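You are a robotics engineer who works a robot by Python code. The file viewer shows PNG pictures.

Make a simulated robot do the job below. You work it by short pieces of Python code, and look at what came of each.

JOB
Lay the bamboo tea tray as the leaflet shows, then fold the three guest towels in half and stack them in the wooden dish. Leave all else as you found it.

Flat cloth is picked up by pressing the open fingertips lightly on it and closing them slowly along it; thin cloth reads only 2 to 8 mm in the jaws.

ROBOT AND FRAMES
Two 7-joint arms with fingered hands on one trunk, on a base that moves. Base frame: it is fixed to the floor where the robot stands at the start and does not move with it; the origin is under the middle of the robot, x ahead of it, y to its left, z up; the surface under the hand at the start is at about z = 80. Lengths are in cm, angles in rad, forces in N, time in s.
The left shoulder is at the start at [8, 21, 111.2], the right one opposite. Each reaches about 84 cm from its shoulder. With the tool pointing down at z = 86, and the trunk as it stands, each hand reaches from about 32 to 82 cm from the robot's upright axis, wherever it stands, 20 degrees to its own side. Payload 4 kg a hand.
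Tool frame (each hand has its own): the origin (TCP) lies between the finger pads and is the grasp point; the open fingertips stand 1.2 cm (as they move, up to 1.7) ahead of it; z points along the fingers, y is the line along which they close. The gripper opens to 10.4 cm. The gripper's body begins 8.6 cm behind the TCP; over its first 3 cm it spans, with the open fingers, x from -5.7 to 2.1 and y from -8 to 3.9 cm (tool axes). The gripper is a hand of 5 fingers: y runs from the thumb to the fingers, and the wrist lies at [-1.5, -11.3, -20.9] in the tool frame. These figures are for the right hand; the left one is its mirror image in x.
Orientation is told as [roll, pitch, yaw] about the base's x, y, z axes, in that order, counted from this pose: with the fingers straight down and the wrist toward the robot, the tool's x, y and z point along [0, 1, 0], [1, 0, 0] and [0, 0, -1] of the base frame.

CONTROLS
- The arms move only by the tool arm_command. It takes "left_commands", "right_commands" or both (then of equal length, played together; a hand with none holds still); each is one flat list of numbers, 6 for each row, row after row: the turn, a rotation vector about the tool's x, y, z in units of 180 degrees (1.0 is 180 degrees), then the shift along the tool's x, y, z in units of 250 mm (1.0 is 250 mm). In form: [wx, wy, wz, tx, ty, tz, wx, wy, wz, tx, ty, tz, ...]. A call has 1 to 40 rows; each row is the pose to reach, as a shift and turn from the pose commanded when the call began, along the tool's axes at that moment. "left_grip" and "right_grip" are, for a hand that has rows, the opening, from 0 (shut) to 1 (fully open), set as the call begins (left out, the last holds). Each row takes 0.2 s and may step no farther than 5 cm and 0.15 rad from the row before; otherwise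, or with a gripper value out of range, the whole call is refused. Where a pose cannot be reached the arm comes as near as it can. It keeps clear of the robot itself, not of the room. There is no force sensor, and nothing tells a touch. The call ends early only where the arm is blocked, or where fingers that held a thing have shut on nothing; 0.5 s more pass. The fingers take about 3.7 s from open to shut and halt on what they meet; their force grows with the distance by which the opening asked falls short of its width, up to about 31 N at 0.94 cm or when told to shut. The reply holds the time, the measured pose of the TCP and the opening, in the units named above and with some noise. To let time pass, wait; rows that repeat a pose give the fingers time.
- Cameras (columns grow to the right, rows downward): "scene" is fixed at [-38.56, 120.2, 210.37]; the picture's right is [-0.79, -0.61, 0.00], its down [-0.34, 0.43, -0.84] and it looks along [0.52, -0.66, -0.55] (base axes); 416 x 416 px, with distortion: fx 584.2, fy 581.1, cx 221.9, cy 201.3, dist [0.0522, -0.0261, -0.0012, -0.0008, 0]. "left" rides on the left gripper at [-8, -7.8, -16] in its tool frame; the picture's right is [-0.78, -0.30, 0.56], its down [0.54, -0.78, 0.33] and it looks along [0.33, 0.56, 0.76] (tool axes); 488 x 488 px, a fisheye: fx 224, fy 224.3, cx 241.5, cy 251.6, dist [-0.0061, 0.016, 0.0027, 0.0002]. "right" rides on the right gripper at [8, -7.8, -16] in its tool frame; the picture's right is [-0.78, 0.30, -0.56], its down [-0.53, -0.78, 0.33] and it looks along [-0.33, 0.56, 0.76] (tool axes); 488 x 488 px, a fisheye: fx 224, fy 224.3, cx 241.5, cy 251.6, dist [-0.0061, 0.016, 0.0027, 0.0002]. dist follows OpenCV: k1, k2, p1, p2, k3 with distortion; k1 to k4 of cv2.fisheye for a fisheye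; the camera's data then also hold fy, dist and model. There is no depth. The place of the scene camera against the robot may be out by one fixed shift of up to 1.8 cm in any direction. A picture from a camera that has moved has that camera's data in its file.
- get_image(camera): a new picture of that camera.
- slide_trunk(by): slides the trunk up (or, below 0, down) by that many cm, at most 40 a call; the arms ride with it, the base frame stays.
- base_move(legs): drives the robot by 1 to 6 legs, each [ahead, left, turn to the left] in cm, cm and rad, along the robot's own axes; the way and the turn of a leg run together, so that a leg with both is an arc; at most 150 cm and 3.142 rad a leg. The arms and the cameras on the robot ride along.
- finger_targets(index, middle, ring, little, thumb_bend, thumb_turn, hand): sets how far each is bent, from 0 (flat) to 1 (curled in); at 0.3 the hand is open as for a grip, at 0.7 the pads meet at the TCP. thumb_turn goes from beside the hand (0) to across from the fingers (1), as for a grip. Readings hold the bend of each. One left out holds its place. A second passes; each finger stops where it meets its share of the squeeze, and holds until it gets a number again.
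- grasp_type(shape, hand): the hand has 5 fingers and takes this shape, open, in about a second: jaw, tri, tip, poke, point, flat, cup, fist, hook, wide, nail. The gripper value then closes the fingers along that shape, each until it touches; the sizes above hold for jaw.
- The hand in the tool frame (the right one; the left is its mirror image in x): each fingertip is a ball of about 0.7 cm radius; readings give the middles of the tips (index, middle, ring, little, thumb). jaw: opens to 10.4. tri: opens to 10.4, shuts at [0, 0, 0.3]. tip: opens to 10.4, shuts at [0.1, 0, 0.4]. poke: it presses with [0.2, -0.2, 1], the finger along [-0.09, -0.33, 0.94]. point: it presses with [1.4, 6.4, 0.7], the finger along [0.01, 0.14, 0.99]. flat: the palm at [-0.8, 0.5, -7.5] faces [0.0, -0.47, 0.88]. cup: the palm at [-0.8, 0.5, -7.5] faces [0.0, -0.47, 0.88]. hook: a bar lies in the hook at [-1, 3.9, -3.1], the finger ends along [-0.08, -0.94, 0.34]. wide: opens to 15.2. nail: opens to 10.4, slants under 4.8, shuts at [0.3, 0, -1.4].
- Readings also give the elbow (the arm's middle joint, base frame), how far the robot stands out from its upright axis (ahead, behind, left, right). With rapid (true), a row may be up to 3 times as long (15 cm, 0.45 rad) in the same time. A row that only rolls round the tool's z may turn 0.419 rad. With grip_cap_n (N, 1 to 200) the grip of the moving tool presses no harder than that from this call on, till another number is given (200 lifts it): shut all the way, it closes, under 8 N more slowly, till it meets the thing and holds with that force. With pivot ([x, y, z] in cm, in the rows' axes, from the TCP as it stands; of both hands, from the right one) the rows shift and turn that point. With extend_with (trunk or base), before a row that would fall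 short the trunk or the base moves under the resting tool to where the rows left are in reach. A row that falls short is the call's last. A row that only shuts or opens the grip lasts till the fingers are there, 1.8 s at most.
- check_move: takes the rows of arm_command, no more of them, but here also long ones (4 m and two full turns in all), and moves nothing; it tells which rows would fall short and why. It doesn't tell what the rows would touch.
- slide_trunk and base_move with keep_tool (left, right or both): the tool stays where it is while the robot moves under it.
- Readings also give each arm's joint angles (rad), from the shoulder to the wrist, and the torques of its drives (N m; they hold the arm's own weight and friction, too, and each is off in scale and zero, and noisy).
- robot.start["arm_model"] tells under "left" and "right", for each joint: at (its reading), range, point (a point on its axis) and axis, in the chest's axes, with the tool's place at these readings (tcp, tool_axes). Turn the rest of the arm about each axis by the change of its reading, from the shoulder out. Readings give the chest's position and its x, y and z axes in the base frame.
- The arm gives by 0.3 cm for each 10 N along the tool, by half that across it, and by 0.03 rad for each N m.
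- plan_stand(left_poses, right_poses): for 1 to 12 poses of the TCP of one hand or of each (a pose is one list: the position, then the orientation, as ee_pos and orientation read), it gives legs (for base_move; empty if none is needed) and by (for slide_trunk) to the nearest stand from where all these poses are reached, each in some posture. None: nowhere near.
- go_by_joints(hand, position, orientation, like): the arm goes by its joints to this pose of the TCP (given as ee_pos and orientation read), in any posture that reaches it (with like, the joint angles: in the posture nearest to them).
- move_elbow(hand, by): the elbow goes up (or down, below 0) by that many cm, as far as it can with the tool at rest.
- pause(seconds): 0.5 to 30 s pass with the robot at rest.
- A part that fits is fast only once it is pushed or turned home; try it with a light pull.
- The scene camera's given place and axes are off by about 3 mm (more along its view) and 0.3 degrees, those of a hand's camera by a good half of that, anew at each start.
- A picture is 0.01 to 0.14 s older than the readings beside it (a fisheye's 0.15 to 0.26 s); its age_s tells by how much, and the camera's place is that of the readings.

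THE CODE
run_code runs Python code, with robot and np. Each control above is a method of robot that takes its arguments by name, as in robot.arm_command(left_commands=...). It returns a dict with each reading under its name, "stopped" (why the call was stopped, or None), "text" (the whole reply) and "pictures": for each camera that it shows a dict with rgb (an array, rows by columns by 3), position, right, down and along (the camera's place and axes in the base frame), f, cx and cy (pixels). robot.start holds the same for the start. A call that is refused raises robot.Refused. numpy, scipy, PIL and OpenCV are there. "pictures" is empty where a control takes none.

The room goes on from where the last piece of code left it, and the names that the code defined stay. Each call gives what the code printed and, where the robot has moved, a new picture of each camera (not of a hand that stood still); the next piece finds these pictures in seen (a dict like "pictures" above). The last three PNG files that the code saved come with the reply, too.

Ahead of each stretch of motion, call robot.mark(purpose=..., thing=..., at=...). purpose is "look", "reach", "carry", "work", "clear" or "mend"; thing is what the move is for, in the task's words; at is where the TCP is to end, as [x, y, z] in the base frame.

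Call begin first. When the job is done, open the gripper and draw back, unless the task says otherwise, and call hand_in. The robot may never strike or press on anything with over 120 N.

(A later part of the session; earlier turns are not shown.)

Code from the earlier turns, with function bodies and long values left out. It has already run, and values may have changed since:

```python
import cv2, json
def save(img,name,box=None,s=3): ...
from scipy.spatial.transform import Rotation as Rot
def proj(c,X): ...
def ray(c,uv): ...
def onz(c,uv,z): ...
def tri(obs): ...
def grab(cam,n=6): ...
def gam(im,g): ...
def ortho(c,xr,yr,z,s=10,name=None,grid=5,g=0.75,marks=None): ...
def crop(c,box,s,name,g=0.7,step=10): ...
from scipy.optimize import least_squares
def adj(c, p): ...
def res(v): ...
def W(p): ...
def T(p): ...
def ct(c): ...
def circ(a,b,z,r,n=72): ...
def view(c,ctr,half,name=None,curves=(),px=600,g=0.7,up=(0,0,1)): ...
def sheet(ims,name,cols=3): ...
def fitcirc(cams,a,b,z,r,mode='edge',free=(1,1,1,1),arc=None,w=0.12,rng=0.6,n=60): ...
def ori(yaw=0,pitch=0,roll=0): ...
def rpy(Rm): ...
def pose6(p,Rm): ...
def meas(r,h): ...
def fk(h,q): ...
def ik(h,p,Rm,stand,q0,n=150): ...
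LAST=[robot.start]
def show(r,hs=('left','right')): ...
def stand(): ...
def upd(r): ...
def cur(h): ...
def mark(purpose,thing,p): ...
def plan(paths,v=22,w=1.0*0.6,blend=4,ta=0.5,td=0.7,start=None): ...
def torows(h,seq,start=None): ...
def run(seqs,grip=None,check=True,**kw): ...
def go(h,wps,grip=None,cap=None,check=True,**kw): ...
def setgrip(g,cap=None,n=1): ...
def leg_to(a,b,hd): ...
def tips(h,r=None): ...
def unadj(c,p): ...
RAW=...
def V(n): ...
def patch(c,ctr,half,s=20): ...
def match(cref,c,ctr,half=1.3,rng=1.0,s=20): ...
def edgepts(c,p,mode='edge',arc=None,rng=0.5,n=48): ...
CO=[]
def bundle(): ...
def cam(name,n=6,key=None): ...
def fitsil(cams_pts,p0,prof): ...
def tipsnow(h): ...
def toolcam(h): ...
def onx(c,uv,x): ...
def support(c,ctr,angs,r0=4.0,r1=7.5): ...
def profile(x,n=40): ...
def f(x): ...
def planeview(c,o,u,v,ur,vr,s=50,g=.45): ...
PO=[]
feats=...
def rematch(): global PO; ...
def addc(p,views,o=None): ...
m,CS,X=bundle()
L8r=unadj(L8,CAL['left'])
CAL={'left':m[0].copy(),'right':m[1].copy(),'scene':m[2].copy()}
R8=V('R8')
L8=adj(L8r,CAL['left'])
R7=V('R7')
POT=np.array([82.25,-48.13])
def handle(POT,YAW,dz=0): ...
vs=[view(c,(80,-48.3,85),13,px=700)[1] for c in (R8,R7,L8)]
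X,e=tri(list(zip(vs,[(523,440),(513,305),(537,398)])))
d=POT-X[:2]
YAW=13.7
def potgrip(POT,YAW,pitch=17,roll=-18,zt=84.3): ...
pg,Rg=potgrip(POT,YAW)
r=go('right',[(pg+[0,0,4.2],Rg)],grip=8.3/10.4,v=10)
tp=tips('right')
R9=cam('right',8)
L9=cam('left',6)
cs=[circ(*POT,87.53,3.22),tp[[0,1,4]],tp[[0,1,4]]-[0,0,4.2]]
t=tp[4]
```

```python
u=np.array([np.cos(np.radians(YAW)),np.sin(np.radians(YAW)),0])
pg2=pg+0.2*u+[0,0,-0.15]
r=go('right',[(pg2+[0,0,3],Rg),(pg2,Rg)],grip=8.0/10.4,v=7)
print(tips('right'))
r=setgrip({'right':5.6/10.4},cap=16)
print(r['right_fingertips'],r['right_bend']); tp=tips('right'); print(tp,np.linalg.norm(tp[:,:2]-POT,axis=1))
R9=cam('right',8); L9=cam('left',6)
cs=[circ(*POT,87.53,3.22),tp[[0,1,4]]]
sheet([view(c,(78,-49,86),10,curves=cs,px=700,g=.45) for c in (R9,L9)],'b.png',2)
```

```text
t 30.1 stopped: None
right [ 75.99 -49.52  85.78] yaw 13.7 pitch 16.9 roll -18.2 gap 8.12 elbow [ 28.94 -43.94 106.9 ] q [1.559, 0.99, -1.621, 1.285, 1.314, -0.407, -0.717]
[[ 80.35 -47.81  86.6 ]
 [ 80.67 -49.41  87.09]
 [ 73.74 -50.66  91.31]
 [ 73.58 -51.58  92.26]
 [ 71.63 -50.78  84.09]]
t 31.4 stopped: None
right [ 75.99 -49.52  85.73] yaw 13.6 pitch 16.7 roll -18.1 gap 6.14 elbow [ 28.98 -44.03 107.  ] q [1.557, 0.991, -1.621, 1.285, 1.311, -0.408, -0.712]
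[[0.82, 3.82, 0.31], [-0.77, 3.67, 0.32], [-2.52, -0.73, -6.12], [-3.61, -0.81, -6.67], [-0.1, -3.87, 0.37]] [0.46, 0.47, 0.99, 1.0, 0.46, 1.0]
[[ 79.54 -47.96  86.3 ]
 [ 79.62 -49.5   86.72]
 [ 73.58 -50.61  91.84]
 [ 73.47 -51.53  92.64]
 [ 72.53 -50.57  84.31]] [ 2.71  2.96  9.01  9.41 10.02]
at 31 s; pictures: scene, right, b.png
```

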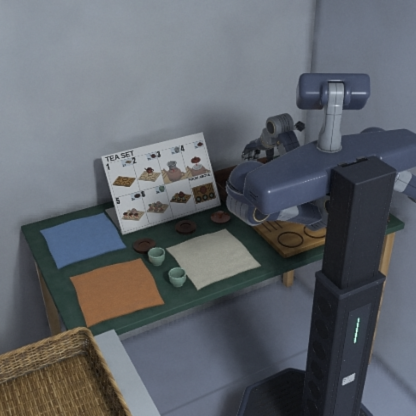

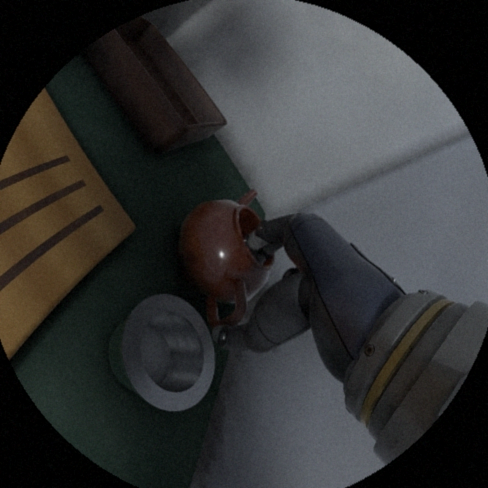

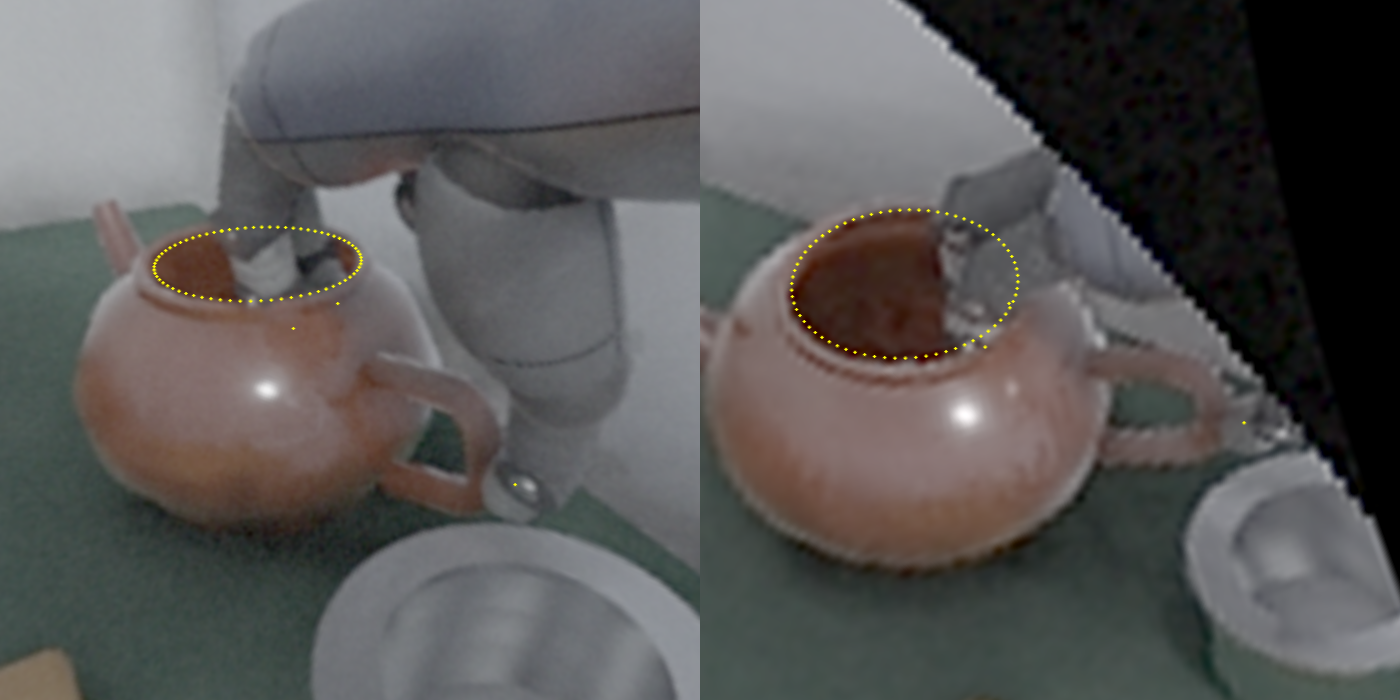

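```python
mark('carry','teapot',(67.6,-28.3,88))
p,Rm=cur('right'); P_grip=(p.copy(),Rm.copy())
r=go('right',[(p+[0,0,2.0],Rm)],v=3,grip=4.8/10.4,cap=18)
print(r['right_fingertips'],r['right_bend'],r['right_joint torques'])
R10=cam('right',8); L10=cam('left',6); dz=cur('right')[0][2]-p[2]
cs=[circ(*POT,87.53+dz,3.22),tips('right')[[0,1,4]],handle(POT,13.3,dz)]
sheet([view(c,(80,-49,87),12,curves=cs,px=700,g=.45) for c in (R10,L10)],'b.png',2)
```

```text
t 33.0 stopped: None
right [ 75.93 -49.57  87.73] yaw 13.6 pitch 16.9 roll -18.0 gap 5.78 elbow [ 28.59 -44.63 108.  ] q [1.571, 1.037, -1.621, 1.332, 1.3, -0.433, -0.651]
[[0.82, 3.82, 0.31], [-0.78, 3.57, 0.34], [-2.45, -0.45, -6.5], [-3.68, -0.5, -6.98], [0.07, -3.73, 0.34]] [0.46, 0.48, 1.0, 1.0, 0.5, 0.99] [0.4, 12.99, 5.72, 3.88, 0.14, 1.7, 0.07]
at 33 s; pictures: scene, right, b.png
```

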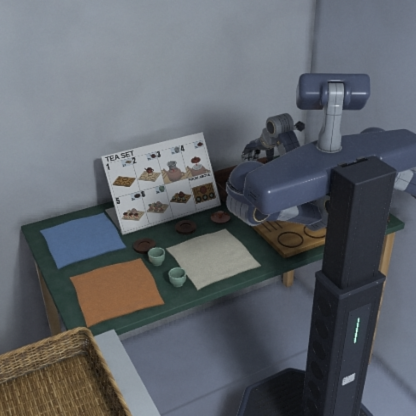

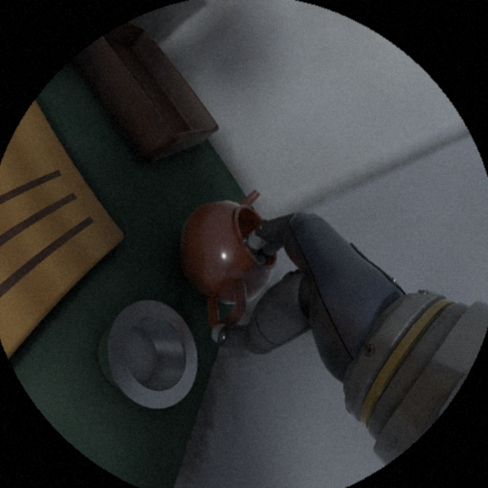

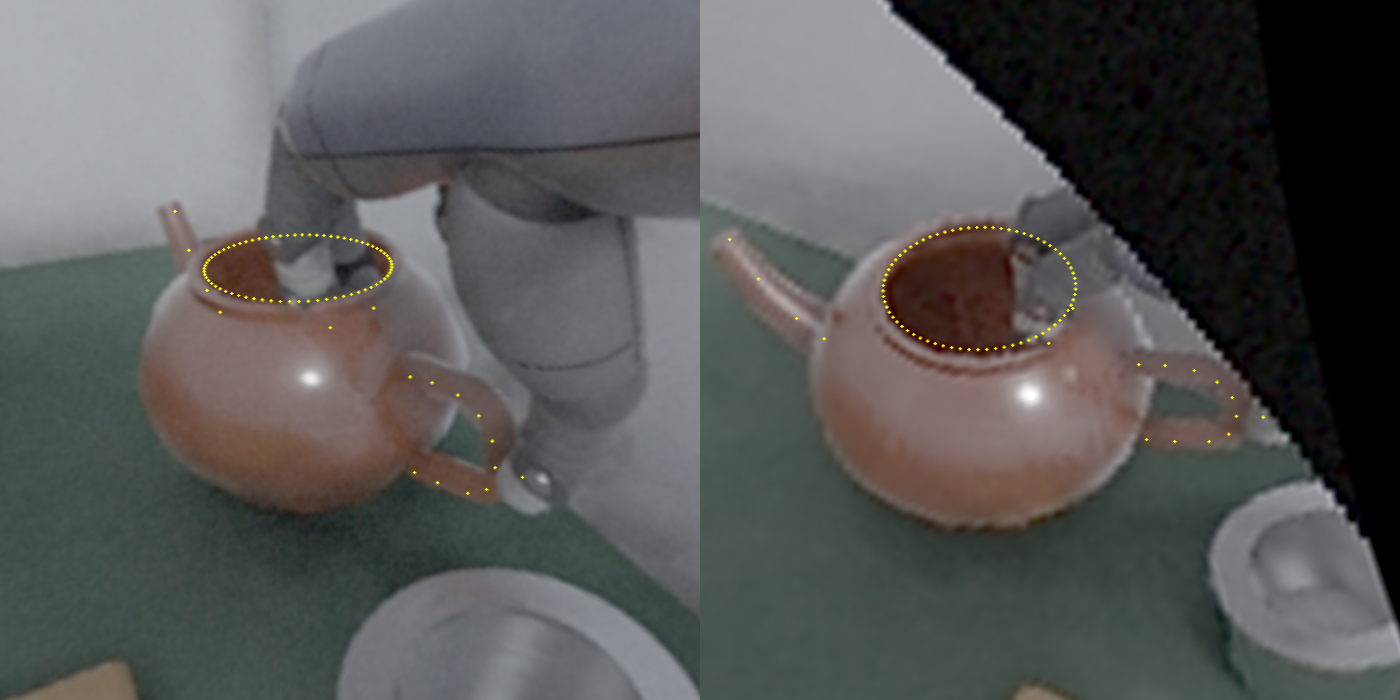

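```python
cams=[V(n) for n in ('L1','R1','R0')]
RING={}
for nm,(a,b,r_) in {'L':(55.6,-10.3,4.43),'M':(55.6,-21.8,4.43),'R':(55.6,-33.2,4.43),'P':(67.6,-21.8,4.95)}.items():
    RING[nm]=fitcirc(cams,a,b,82.3,r_,'dark')[0]; print(nm,RING[nm])
p,Rm=cur('right')
q=fitcirc([R10,L10],*POT,89.5,3.22,arc=[(60,170),(-30,150)]); print(q)
off=np.r_[POT+[0.03,0.05]-p[:2],0]
dY=90-13.3; Rz=Rot.from_euler('z',dY,degrees=True).as_matrix()
Rf=Rz@Rm; pf=np.r_[RING['P'][:2],0]-Rz@off; pf[2]=P_grip[0][2]+1.9
print(pf, ik('right',pf,Rf,stand(),LAST[0]['right_joint angles']))
mark('carry','teapot',pf)
r=go('right',[(np.r_[p[:2]+[0,1.5],91],Rm),(pf+[0,0,3.2],Rf),(pf+[0,0,1.6],Rf)],v=13,w=0.5,blend=2)
R11=cam('right',8); L11=cam('left',8); p,Rm=cur('right'); dz=p[2]-P_grip[0][2]
C=RING['P'][:2]
cs=[circ(*C,87.53+dz,3.22),tips('right')[[0,1,4]],handle(C,90,dz),circ(*RING['P'])]
sheet([view(c,(67.6,-22,86),12,curves=cs,px=700,g=.55) for c in (R11,L11)],'b.png',2)
```

```text
L [ 55.69 -10.31  82.12   4.42]
M [ 55.67 -21.82  82.19   4.43]
R [ 55.63 -33.32  82.17   4.44]
P [ 67.88 -21.82  81.89   4.96]
(array([ 81.98, -48.18,  89.63,   3.51]), 0.059, 49)
[ 67.86 -28.34  87.63] (array([ 1.38,  1.01, -1.55,  1.24,  2.04, -1.32, -1.96]), 0.0, array([ 33.1 , -43.98, 107.46]), array([ 62.92, -45.15, 103.82]))
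t 37.1 stopped: None
right [ 67.82 -28.37  89.21] yaw 90.7 pitch 16.9 roll -18.4 gap 5.81 elbow [ 32.64 -44.19 107.3 ] q [1.414, 1.012, -1.524, 1.318, 2.011, -1.342, -1.906]
at 37 s; pictures: scene, right, b.png
```

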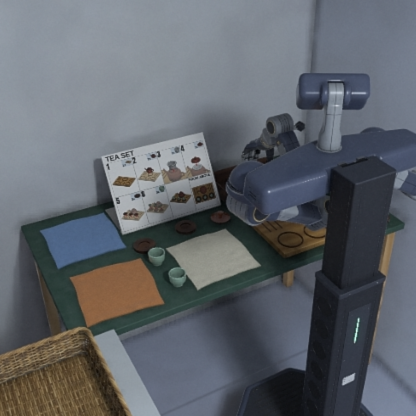

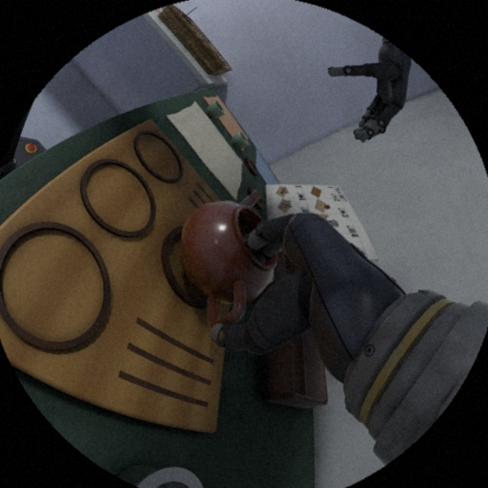

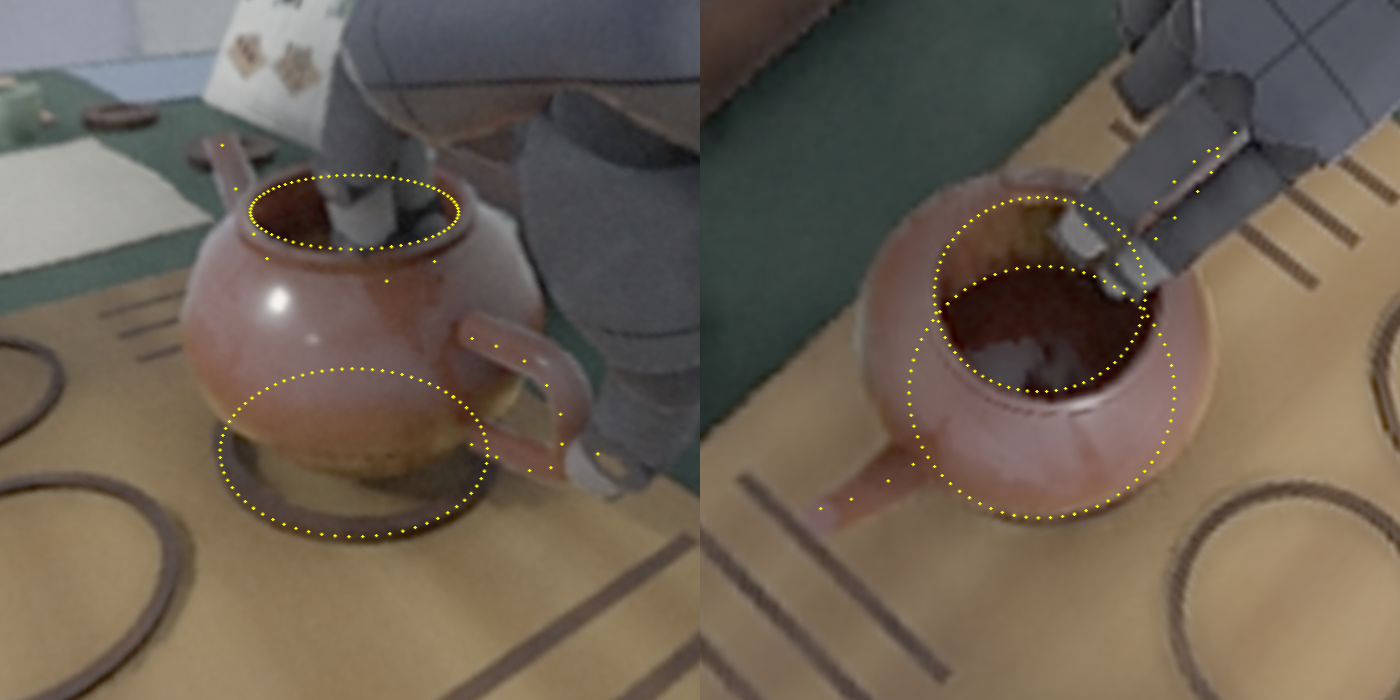

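```python
pf2=pf+[0.03,0,-0.08]
r=go('right',[(pf2,Rf)],v=3); print(r['right_joint torques'])
mark('clear','teapot',pf2+[0,0,7])
r=setgrip({'right':7.9/10.4})
STR=np.array([68.4,-47.13]); Rs=ori(-10)
mark('reach','strainer',np.r_[STR,84.7])
p,Rm=cur('right')
r=go('right',[(p+[0,0,7],Rm),(np.r_[STR+[0,4],95],ori(5)),(np.r_[STR,89.5],Rs)],v=18,w=0.7,blend=3)
R12=cam('right',8); L12=cam('left',8,'L12')
q=fitcirc([R12],*STR,84.32,3.94,free=(1,1,0,1)); print(q)
q=fitcirc([L12],67.8,-21.8,89.45,3.22,free=(1,1,0,1)); print(q)
sheet([view(R12,np.r_[STR,84],8,curves=[circ(*STR,84.32,3.94)],px=700,g=.55),view(L12,(67.6,-22,86),12,curves=[circ(*C,89.45,3.22),handle(C,90,1.9)],px=700,g=.6)],'b.png',2)
```

```text
t 38.7 stopped: None
right [ 67.96 -28.33  87.66] yaw 90.1 pitch 17.1 roll -17.7 gap 5.21 elbow [ 32.89 -43.76 106.7 ] q [1.4, 0.986, -1.529, 1.281, 1.995, -1.335, -1.925]
[-0.18, 10.37, 3.48, 3.3, 1.21, 0.01, 0.05]
t 40.2 stopped: None
right [ 67.91 -28.31  87.55] yaw 90.0 pitch 17.2 roll -17.8 gap 7.82 elbow [ 32.88 -43.98 106.9 ] q [1.403, 0.997, -1.55, 1.279, 2.016, -1.323, -1.936]
t 44.2 stopped: None
right [ 68.48 -47.18  89.59] yaw -9.6 pitch -0.0 roll -0.3 gap 7.82 elbow [ 27.58 -48.11 117.3 ] q [1.609, 1.353, -1.808, 1.548, 1.196, -0.7, 0.243]
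(array([ 68.45, -47.1 ,  84.32,   3.92]), 0.021, 60)
(array([ 67.84, -21.91,  89.45,   3.3 ]), 0.046, 60)
at 44 s; pictures: scene, right, b.png
```

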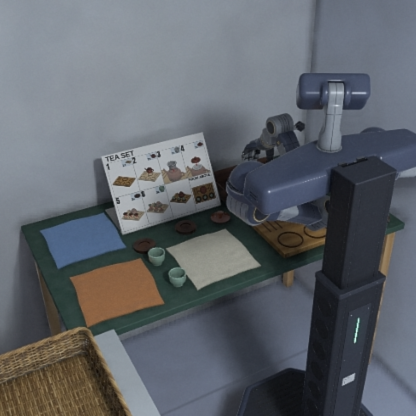

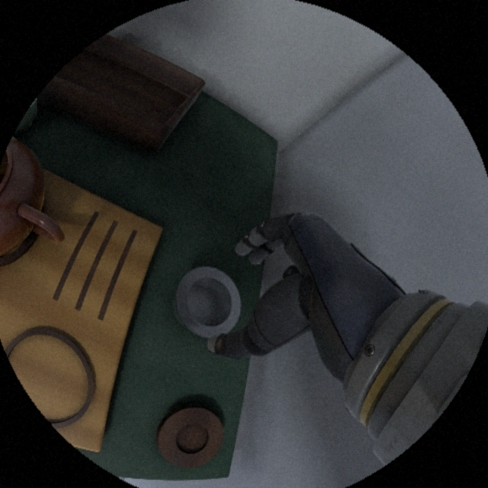

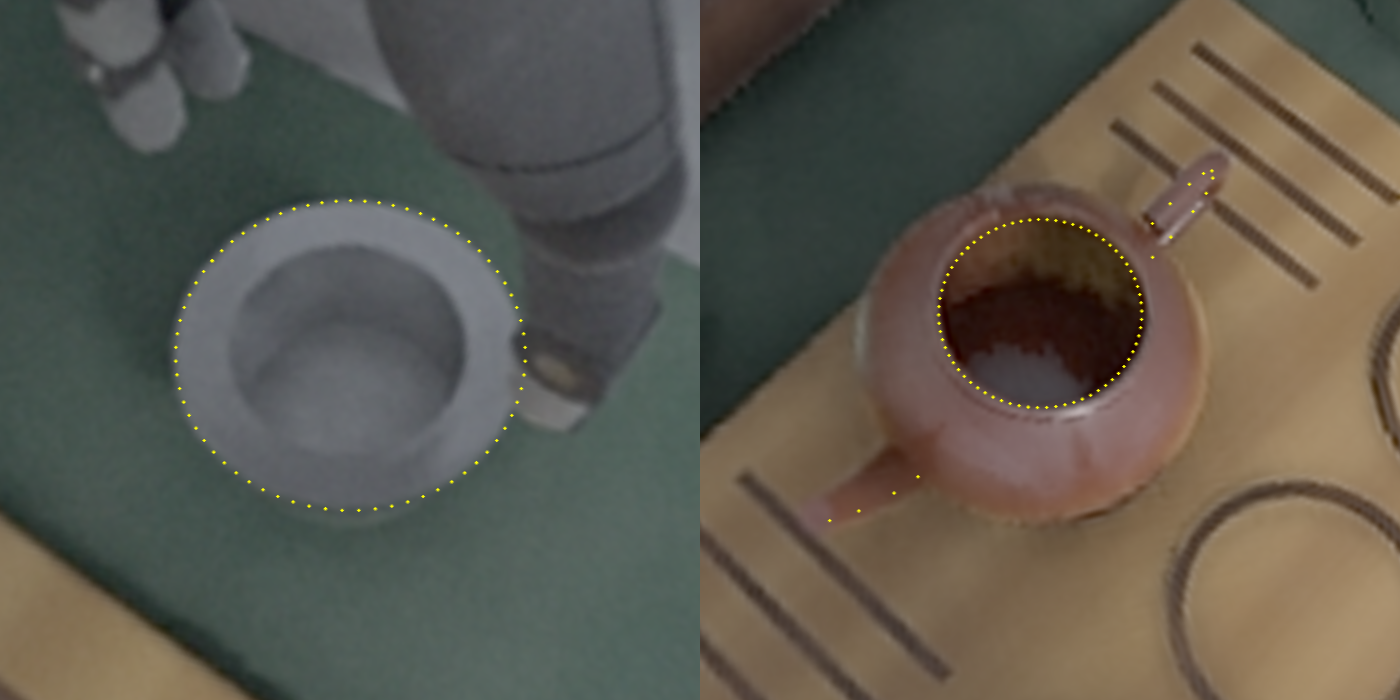

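```python
STR=np.array([68.43,-47.12]); ps=np.r_[STR,84.5]+Rs@np.array([0,0.05,0])
r=go('right',[(ps+[0,0,3],Rs),(ps,Rs)],v=5,grip=9.6/10.4)
print(tips('right'))
r=setgrip({'right':6.6/10.4},cap=9)
print(r['right_fingertips'],r['right_bend']); print(tips('right'))
p,Rm=cur('right'); P_grip=(p.copy(),Rm.copy())
mark('carry','strainer',(67.84,-21.9,89.8))
r=go('right',[(p+[0,0,3],Rm)],v=6)
R13=cam('right',8); L13=cam('left',6); dz=cur('right')[0][2]-p[2]
cs=[circ(*STR,84.32+dz,3.94),circ(*STR,80.3+dz,2.75),tips('right')[[0,1,4]]]
sheet([view(c,np.r_[STR,86],8,curves=cs,px=700,g=.55) for c in (R13,L13)],'b.png',2)
```

```text
t 46.4 stopped: None
right [ 68.44 -47.05  84.57] yaw -10.1 pitch -0.0 roll -0.2 gap 9.57 elbow [ 28.16 -47.43 114.5 ] q [1.592, 1.255, -1.873, 1.471, 1.105, -0.62, 0.253]
[[ 74.06 -47.07  84.23]
 [ 73.67 -48.9   84.17]
 [ 67.41 -49.42  90.07]
 [ 66.94 -50.5   90.75]
 [ 62.98 -46.07  84.22]]
t 47.7 stopped: None
right [ 68.44 -47.05  84.58] yaw -10.1 pitch -0.0 roll -0.2 gap 7.29 elbow [ 28.16 -47.43 114.5 ] q [1.592, 1.255, -1.873, 1.473, 1.105, -0.62, 0.253]
[[0.79, 4.3, 0.4], [-0.91, 4.24, 0.43], [-2.43, -0.79, -6.04], [-3.65, -0.83, -6.55], [0.02, -4.29, 0.34]] [0.43, 0.42, 0.99, 1.0, 0.42, 0.99]
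[[ 72.82 -47.03  84.18]
 [ 72.46 -48.7   84.15]
 [ 67.24 -49.28  90.63]
 [ 66.99 -50.48  91.14]
 [ 64.22 -46.28  84.24]]
t 49.4 stopped: None
right [ 68.47 -47.07  87.54] yaw -10.1 pitch -0.0 roll -0.2 gap 7.26 elbow [ 27.78 -47.81 115.9 ] q [1.604, 1.307, -1.829, 1.525, 1.147, -0.675, 0.257]
at 49 s; pictures: scene, right, b.png
```

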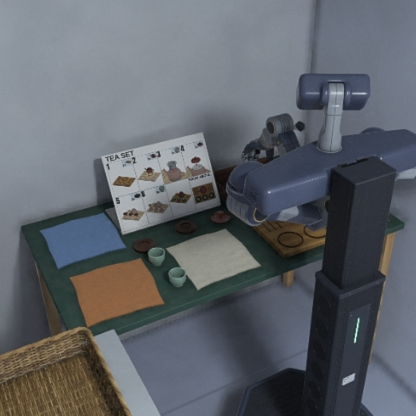

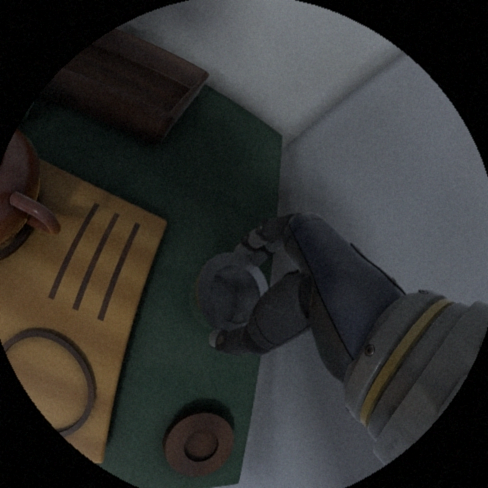

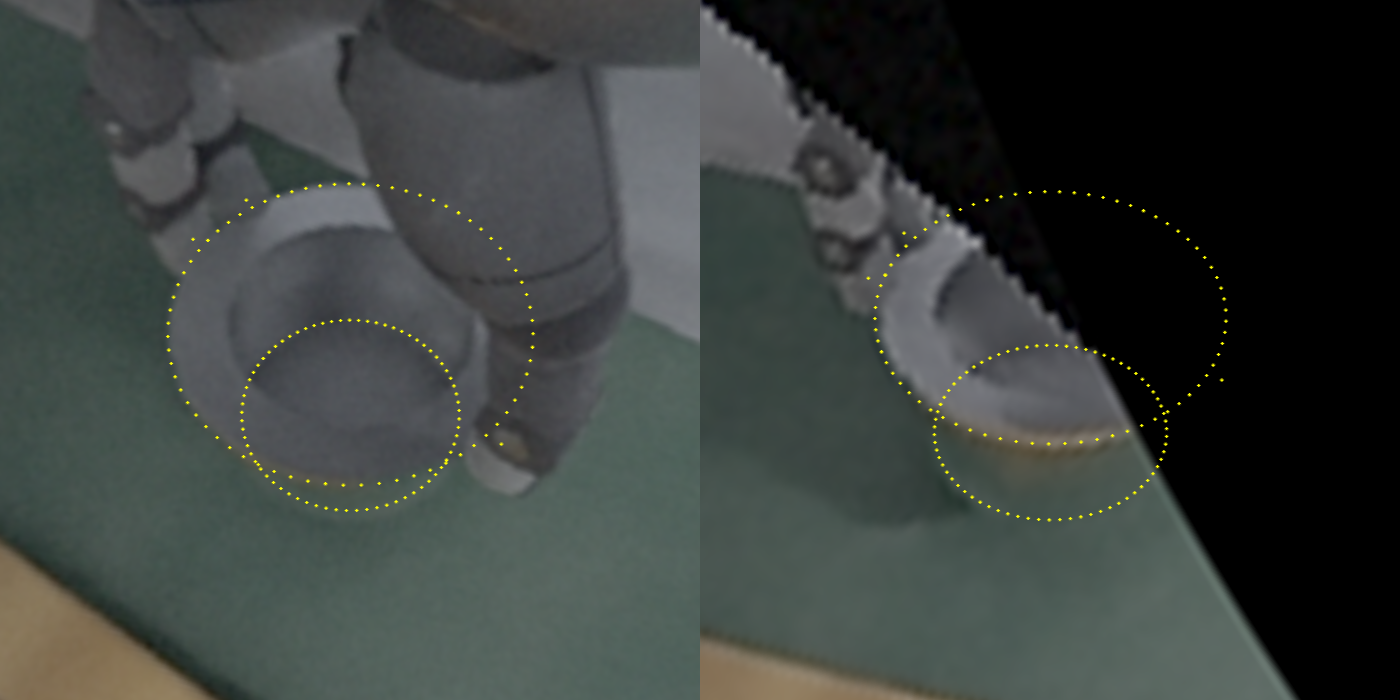

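```python
p,Rm=cur('right'); offS=Rm.T@(np.r_[STR,84.32+dz]-p); print(offS)
PC=np.array([67.84,-21.88]); Rp=ori(10)
pt=np.r_[PC,89.62]-Rp@offS
r=go('right',[(np.r_[p[:2]+[0,3],96.5],Rm),(pt+[0,0,6.8],Rp),(pt+[0,0,5.0],Rp)],v=18,blend=3)
R14=cam('right',8); L14=cam('left',8); p,Rm=cur('right'); fc=p+Rm@offS; print(fc)
print('flange',fitcirc([R14,L14],*fc,3.94,arc=[(40,150),(40,150)]))
cs=[circ(*fc,3.94),circ(fc[0],fc[1],fc[2]-4,2.75),circ(*PC,89.45,3.25)]
sheet([view(c,np.r_[PC,91],9,curves=cs,px=700,g=.6) for c in (R14,L14)],'b.png',2)
```

```text
[-0.06 -0.03  0.26]
t 52.3 stopped: None
right [ 67.88 -21.88  95.01] yaw 9.8 pitch -0.1 roll 0.3 gap 7.23 elbow [ 37.01 -47.76 118.  ] q [1.288, 1.382, -1.765, 2.046, 0.887, -0.979, 0.763]
[ 67.86 -21.95  94.75]
flange (array([ 67.26, -22.71,  94.83,   4.82]), 0.051, 38)
at 52 s; pictures: scene, right, b.png
```

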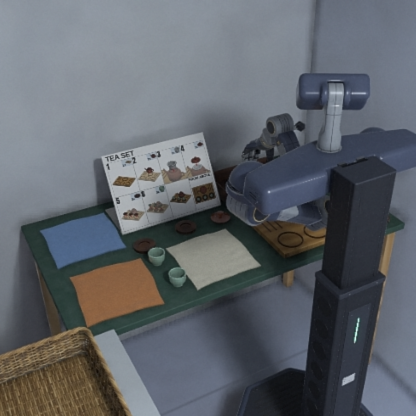

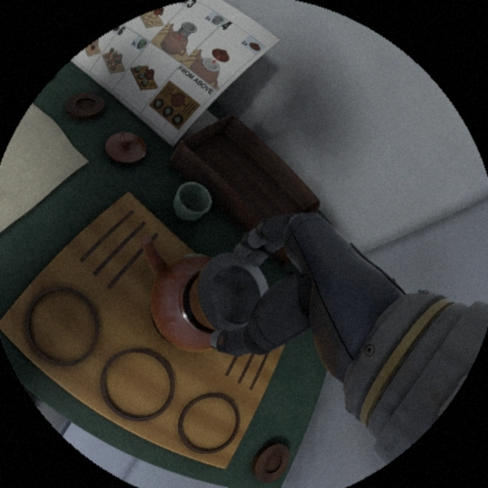

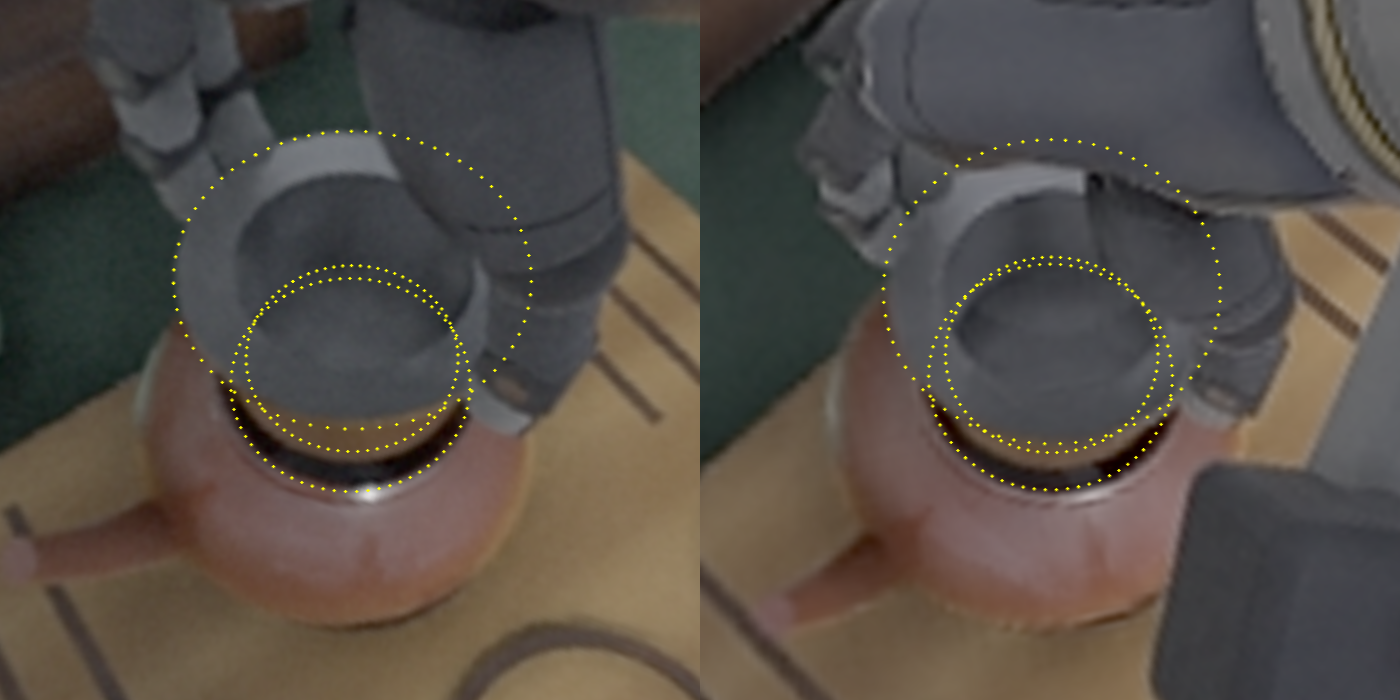

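```python
sheet([crop(c,(170,225,290,365),5.8,None,g=g,step=10) for c,g in ((R13,.5),(R14,.5))],'a.png',2)
```

```text
at 52 s; pictures: a.png
```

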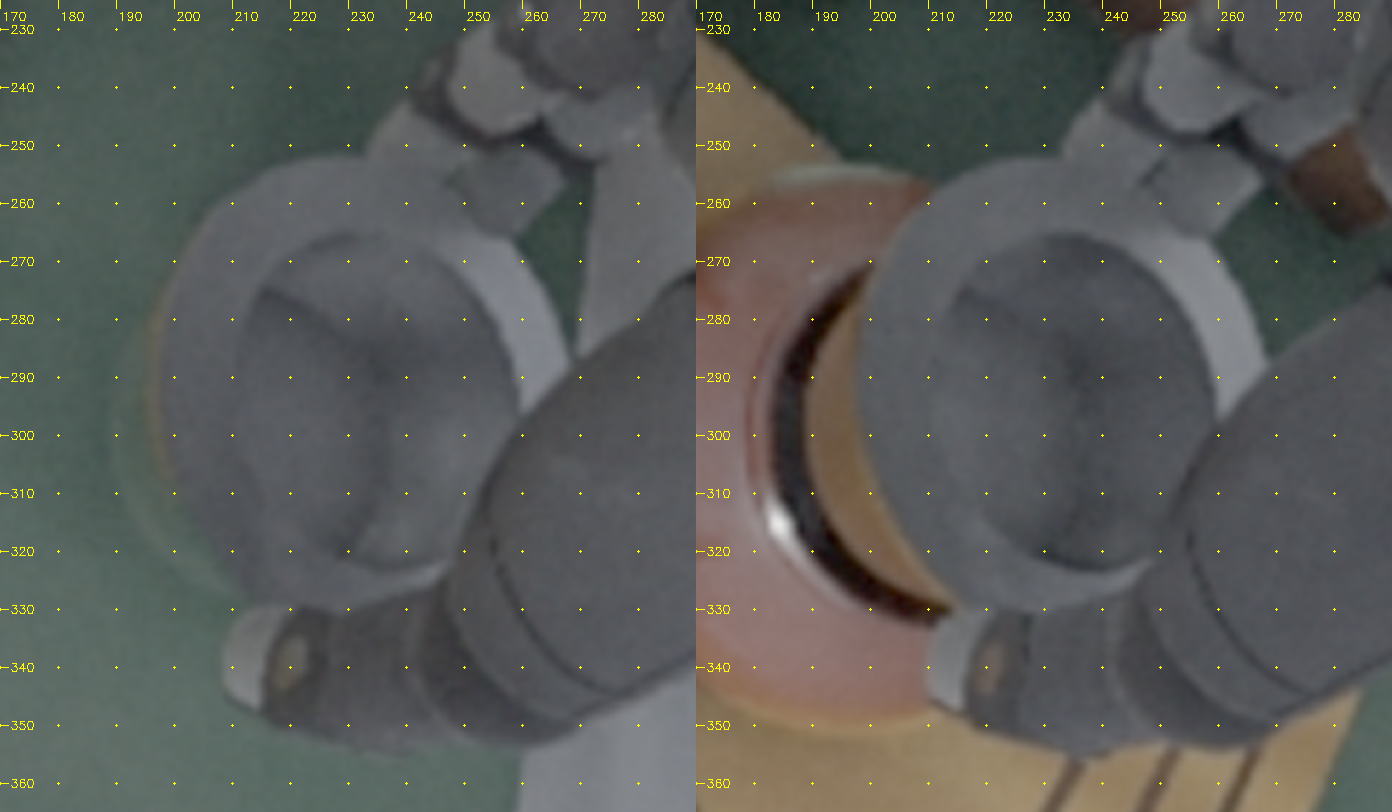

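```python
vr=view(R14,np.r_[PC,91],9,px=700,g=.6)[1]; vl=view(L14,np.r_[PC,91],9,px=700,g=.6)[1]
def circ3(ctr,n,r,N=200):
    n=np.asarray(n,float)/np.linalg.norm(n); e1=np.cross([0,1,0],n); e1/=np.linalg.norm(e1); e2=np.cross(n,e1); t=np.linspace(0,2*np.pi,N)
    return ctr+r*(np.outer(np.cos(t),e1)+np.outer(np.sin(t),e2))
def pd(c,curve,pts):
    q=proj(c,curve).astype(np.float32); return [cv2.pointPolygonTest(q,(float(u),float(v)),True) for u,v in pts]
outer=[(197.5,290),(200,273.5),(210,257.5),(225,252),(200.3,311),(207,324),(228,330),(263,274),(268,285)]
inner=[(235,265.3),(220,269),(252,275),(259.3,292),(236,323),(222,319)]
bott=[(188.7,297),(191,284),(190.5,313),(197,323),(206,328)]
def f(x):
    x=x-10; n=np.array([x[3],x[4],1]); n/=np.linalg.norm(n); c0=fc+x[:3]
    return np.r_[pd(R14,circ3(c0,n,3.93),outer),pd(R14,circ3(c0,n,2.63),inner),pd(R14,circ3(c0-4*n,n,2.8+x[5]),bott),x[5]/0.15,x[:3]/0.4]
o=least_squares(f,10+np.zeros(6),diff_step=1e-3); x=o.x-10; n=np.array([x[3],x[4],1]); print(x,o.fun,'bottom',fc+x[:3]-4*n)
print('pot',fitcirc([R14,L14],*PC,89.45,3.25,arc=[(80,190),(60,170)],free=(1,1,0,0),rng=0.3))
```

```text
[ 0.08 -0.03 -0.06  0.02 -0.    0.31] [ 1.31  1.01 -0.44  0.01 -0.74 -2.14  5.31 -0.2  -0.38 -0.05  0.01 -0.47 -0.05 -0.81 -2.49  0.84 -0.4  -0.65 -1.15 -0.1   2.07  0.2  -0.07 -0.15] bottom [ 67.86 -21.96  90.69]
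pot (array([ 67.88, -21.84,  89.45,   3.25]), 0.056, 36)
at 52 s; pictures: none, as the robot has not moved
```

```python
pt2=pt+[0,0.06,0.05]; print(pt2)
r=go('right',[(pt2+[0,0,4.4],Rp),(pt2,Rp)],v=4,blend=0.3); print(r['right_joint torques'],r['right_fingertips'])
R15=cam('right',6); L15=cam('left',6); p,Rm=cur('right'); fc=p+Rm@offS; print(fc)
cs=[circ(*fc,3.94)]
sheet([view(c,np.r_[PC,89],9,curves=cs,px=700,g=.6) for c in (R15,L15)],'b.png',2)
```

```text
[ 67.86 -21.76  89.93]
t 54.7 stopped: None
right [ 68.08 -21.58  90.49] yaw 10.0 pitch 1.4 roll 0.1 gap 7.1 elbow [ 36.47 -47.01 114.8 ] q [1.302, 1.262, -1.887, 1.993, 0.693, -0.897, 0.791]
[0.63, 7.99, 0.11, 0.3, 0.16, -0.5, -0.1] [[0.9, 4.27, 0.48], [-0.87, 4.25, 0.31], [-2.51, -0.56, -6.62], [-3.72, -0.56, -7.03], [0.05, -4.27, 0.3]]
[ 68.07 -21.64  90.23]
at 55 s; pictures: scene, right, b.png
```

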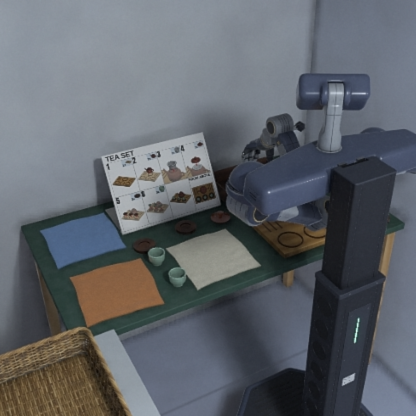

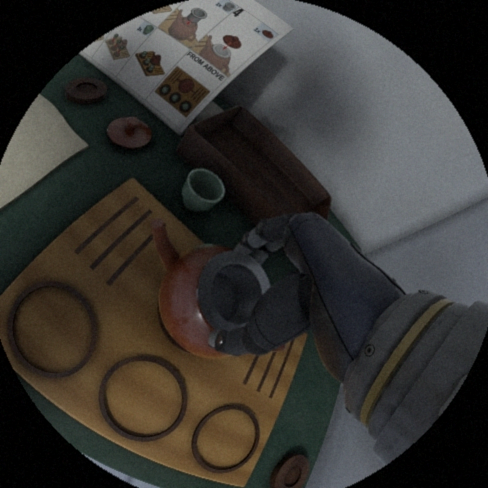

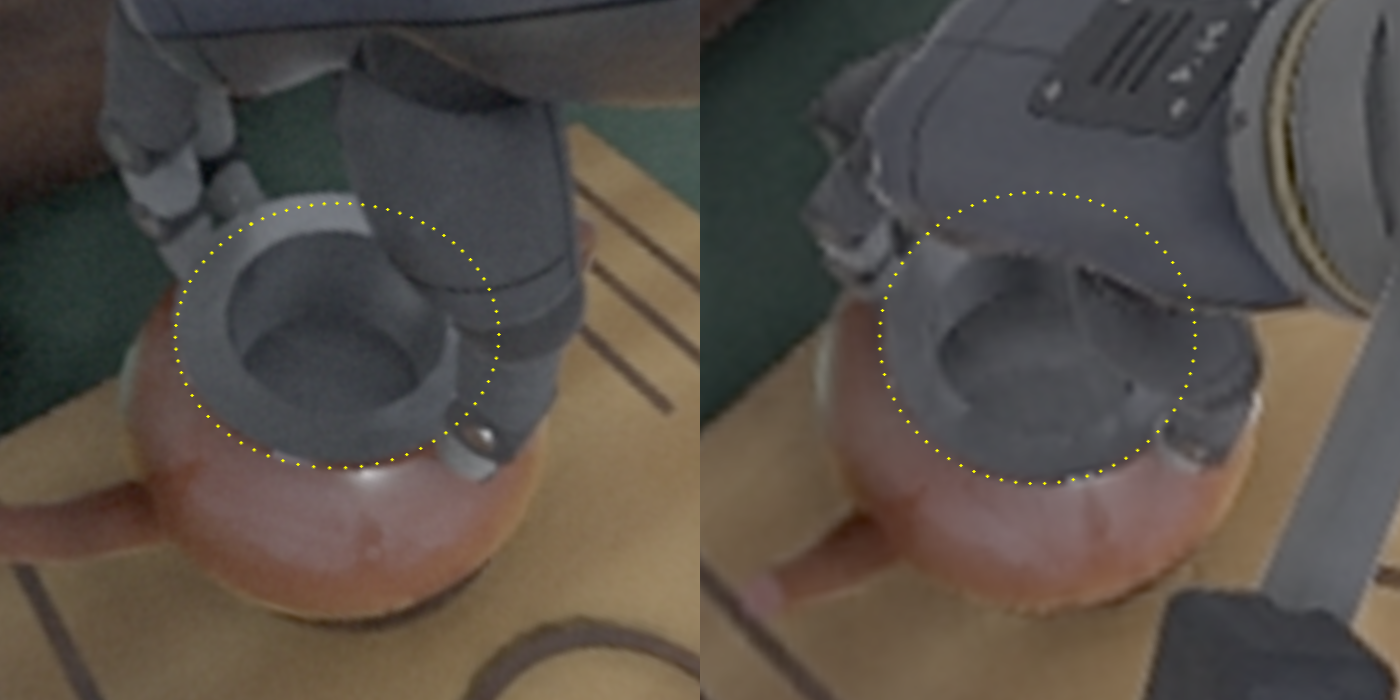

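```python
mark('clear','strainer',(67.9,-21.8,97))
r=upd(robot.arm_command(right_commands=[0,0,0,0,0,-0.25/25,0,0,0,0,0,-0.45/25,0,0,0,0,0,-0.5/25,0,0,0,0,0,-0.5/25],right_grip=9.7/10.4)); show(r,('right',))
S1=np.array([52.4,-49.7]); Rs=ori(-25)
mark('reach','saucer',np.r_[S1,87])
p,Rm=cur('right')
print(ik('right',np.r_[S1,81.5],Rs,stand(),LAST[0]['right_joint angles']))
r=go('right',[(p+[0,0,6],Rm),(np.r_[S1+[3,6],94],ori(-20)),(np.r_[S1,88],Rs)],v=20,blend=4)
R16=cam('right',8,'R16'); L16=cam('left',8,'L16')
q=fitcirc([L16,R16],*PC,89.7,3.94,arc=[None,(150,330)]); print('flange',q)
print('inner',fitcirc([L16],*PC,89.7,2.63,free=(1,1,1,0)),fitcirc([L16],*PC,89.7,3.94,free=(1,1,1,0)))
sheet([view(c,np.r_[PC,88],10,curves=[circ(*PC,89.6,3.94)],px=700,g=.6) for c in (R16,L16)],'b.png',2)
sheet([view(c,(82.3,4.3,82),5.5,px=460,g=.6) for c in (L16,R15,R14,V('L0'),R11,V('R0'))],'a.png',3)
```

```text
t 56.0 stopped: None
right [ 67.87 -21.7   90.36] yaw 9.8 pitch 0.3 roll 0.1 gap 9.57 elbow [ 36.6  -47.06 115.  ] q [1.297, 1.271, -1.885, 1.993, 0.716, -0.911, 0.785]
(array([ 1.85,  1.54, -2.4 ,  1.7 ,  0.38, -0.27,  1.31]), 0.0, array([ 20.61, -47.09, 124.05]), array([ 41.48, -46.26, 102.43]))
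t 61.0 stopped: None
right [ 52.57 -49.76  88.14] yaw -24.5 pitch 0.2 roll 0.0 gap 9.57 elbow [ 30.18 -23.04  93.5 ] q [1.522, 0.204, -0.368, 1.861, 0.483, -1.525, -0.607]
flange (array([ 68.13, -21.89,  89.73,   3.99]), 0.06, 79)
inner (array([ 67.62, -21.41,  91.3 ,   2.63]), 0.04, 60) (array([ 68.01, -21.77,  90.15,   3.94]), 0.055, 60)
at 61 s; pictures: scene, right, b.png, a.png
```

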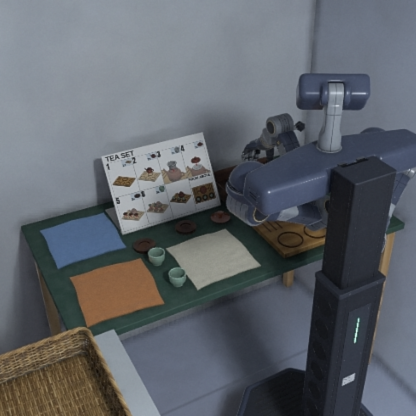

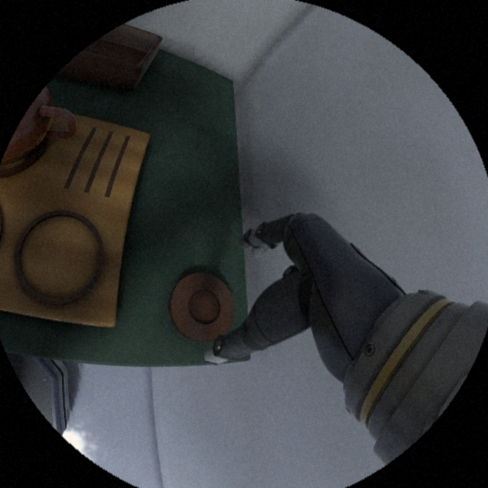

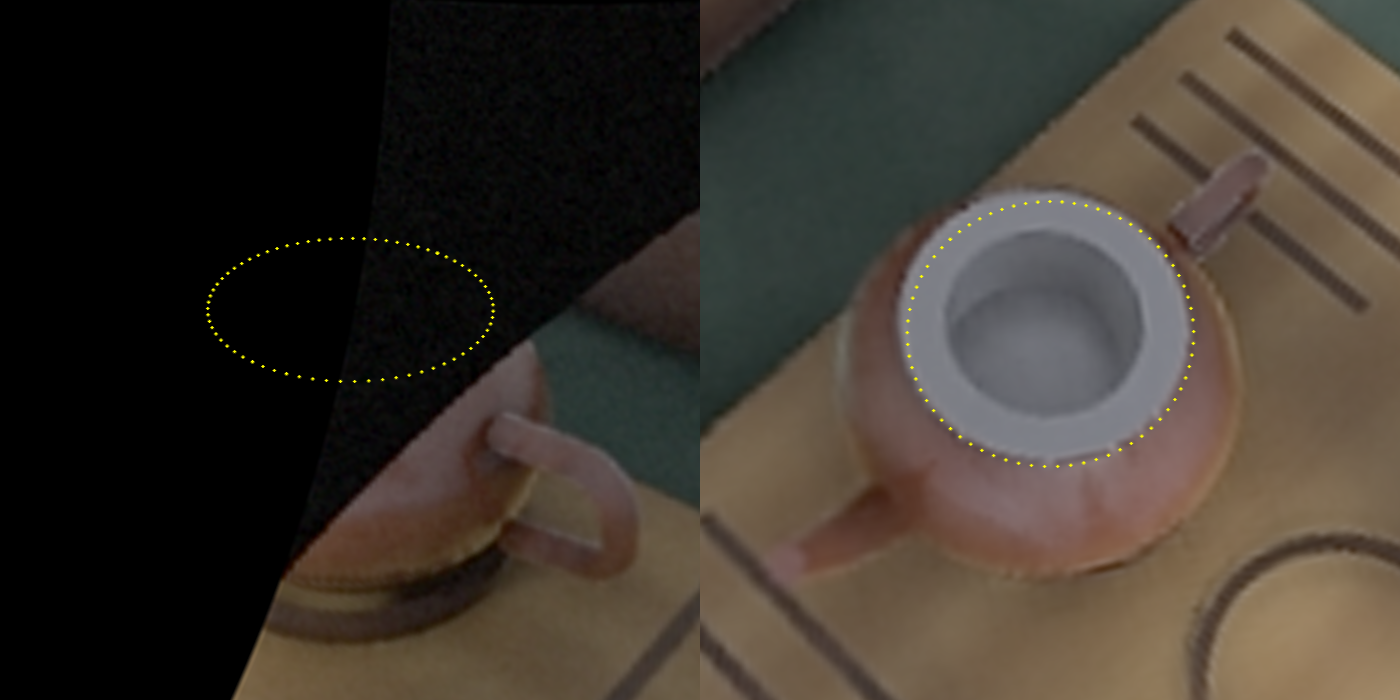

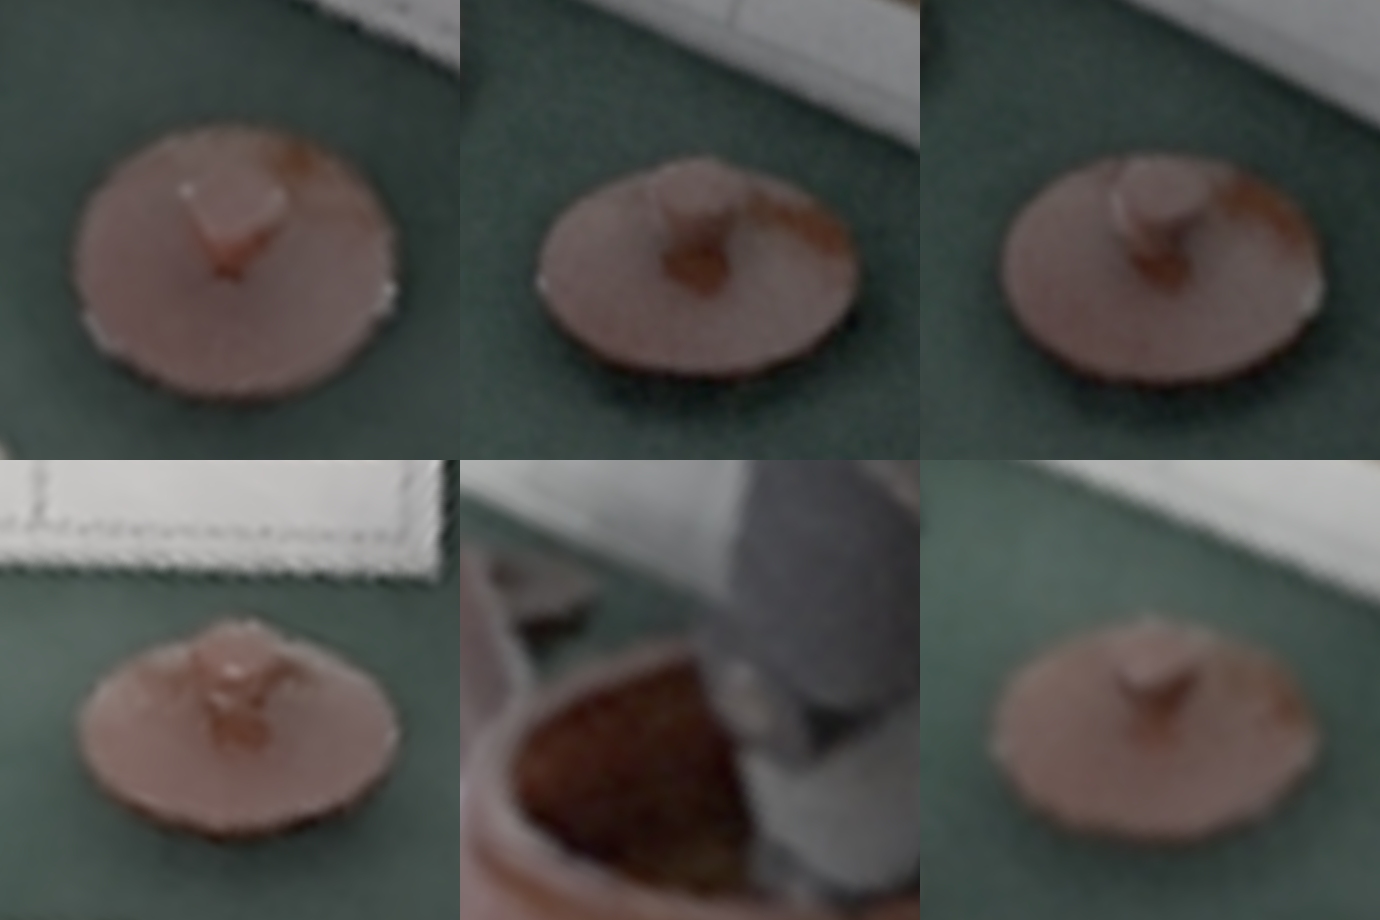

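```python
cams=(L16,R15,R14,V('L0'))
vs=[view(c,(82.3,4.3,82),5.5,px=460)[1] for c in cams]
print('head',tri(list(zip(vs,[(237,200),(242,190),(245,194),(238,190)]))))
lid=fitcirc(list(cams),82.2,4.2,81.3,3.85,rng=0.4); print(lid)
a,b=lid[0][:2]
pl=[(3.85,lid[0][2]),(0.6,82.3),(1.2,83.4)]
cs=[circ(a,b,z,r,int(r*12)+10) for r,z in pl]
sheet([view(c,(82.3,4.3,82),5.5,px=460,g=.6,curves=cs) for c in cams+(V('S0'),)]+[view(R16,np.r_[S1,81],6,px=460,g=.6)],'a.png',3)
print('saucer top',fitcirc([R16,R13,R12,V('R1')],*S1,81.5,4.0,arc=[(-170,10),(130,290),(130,290),(-100,100)],rng=0.4))
print('recess',fitcirc([R16,R13,R12,V('R1')],*S1,81.2,1.9,rng=0.4))
```

```text
head (array([82.57,  4.16, 83.05]), [0.09, 0.05, 0.08, 0.07])
(array([82.41,  4.12, 80.96,  3.87]), 0.068, 240)
saucer top (array([ 52.27, -49.6 ,  81.33,   4.04]), 0.051, 117)
recess (array([ 52.27, -49.64,  81.32,   2.02]), 0.039, 240)
at 61 s; pictures: a.png
```

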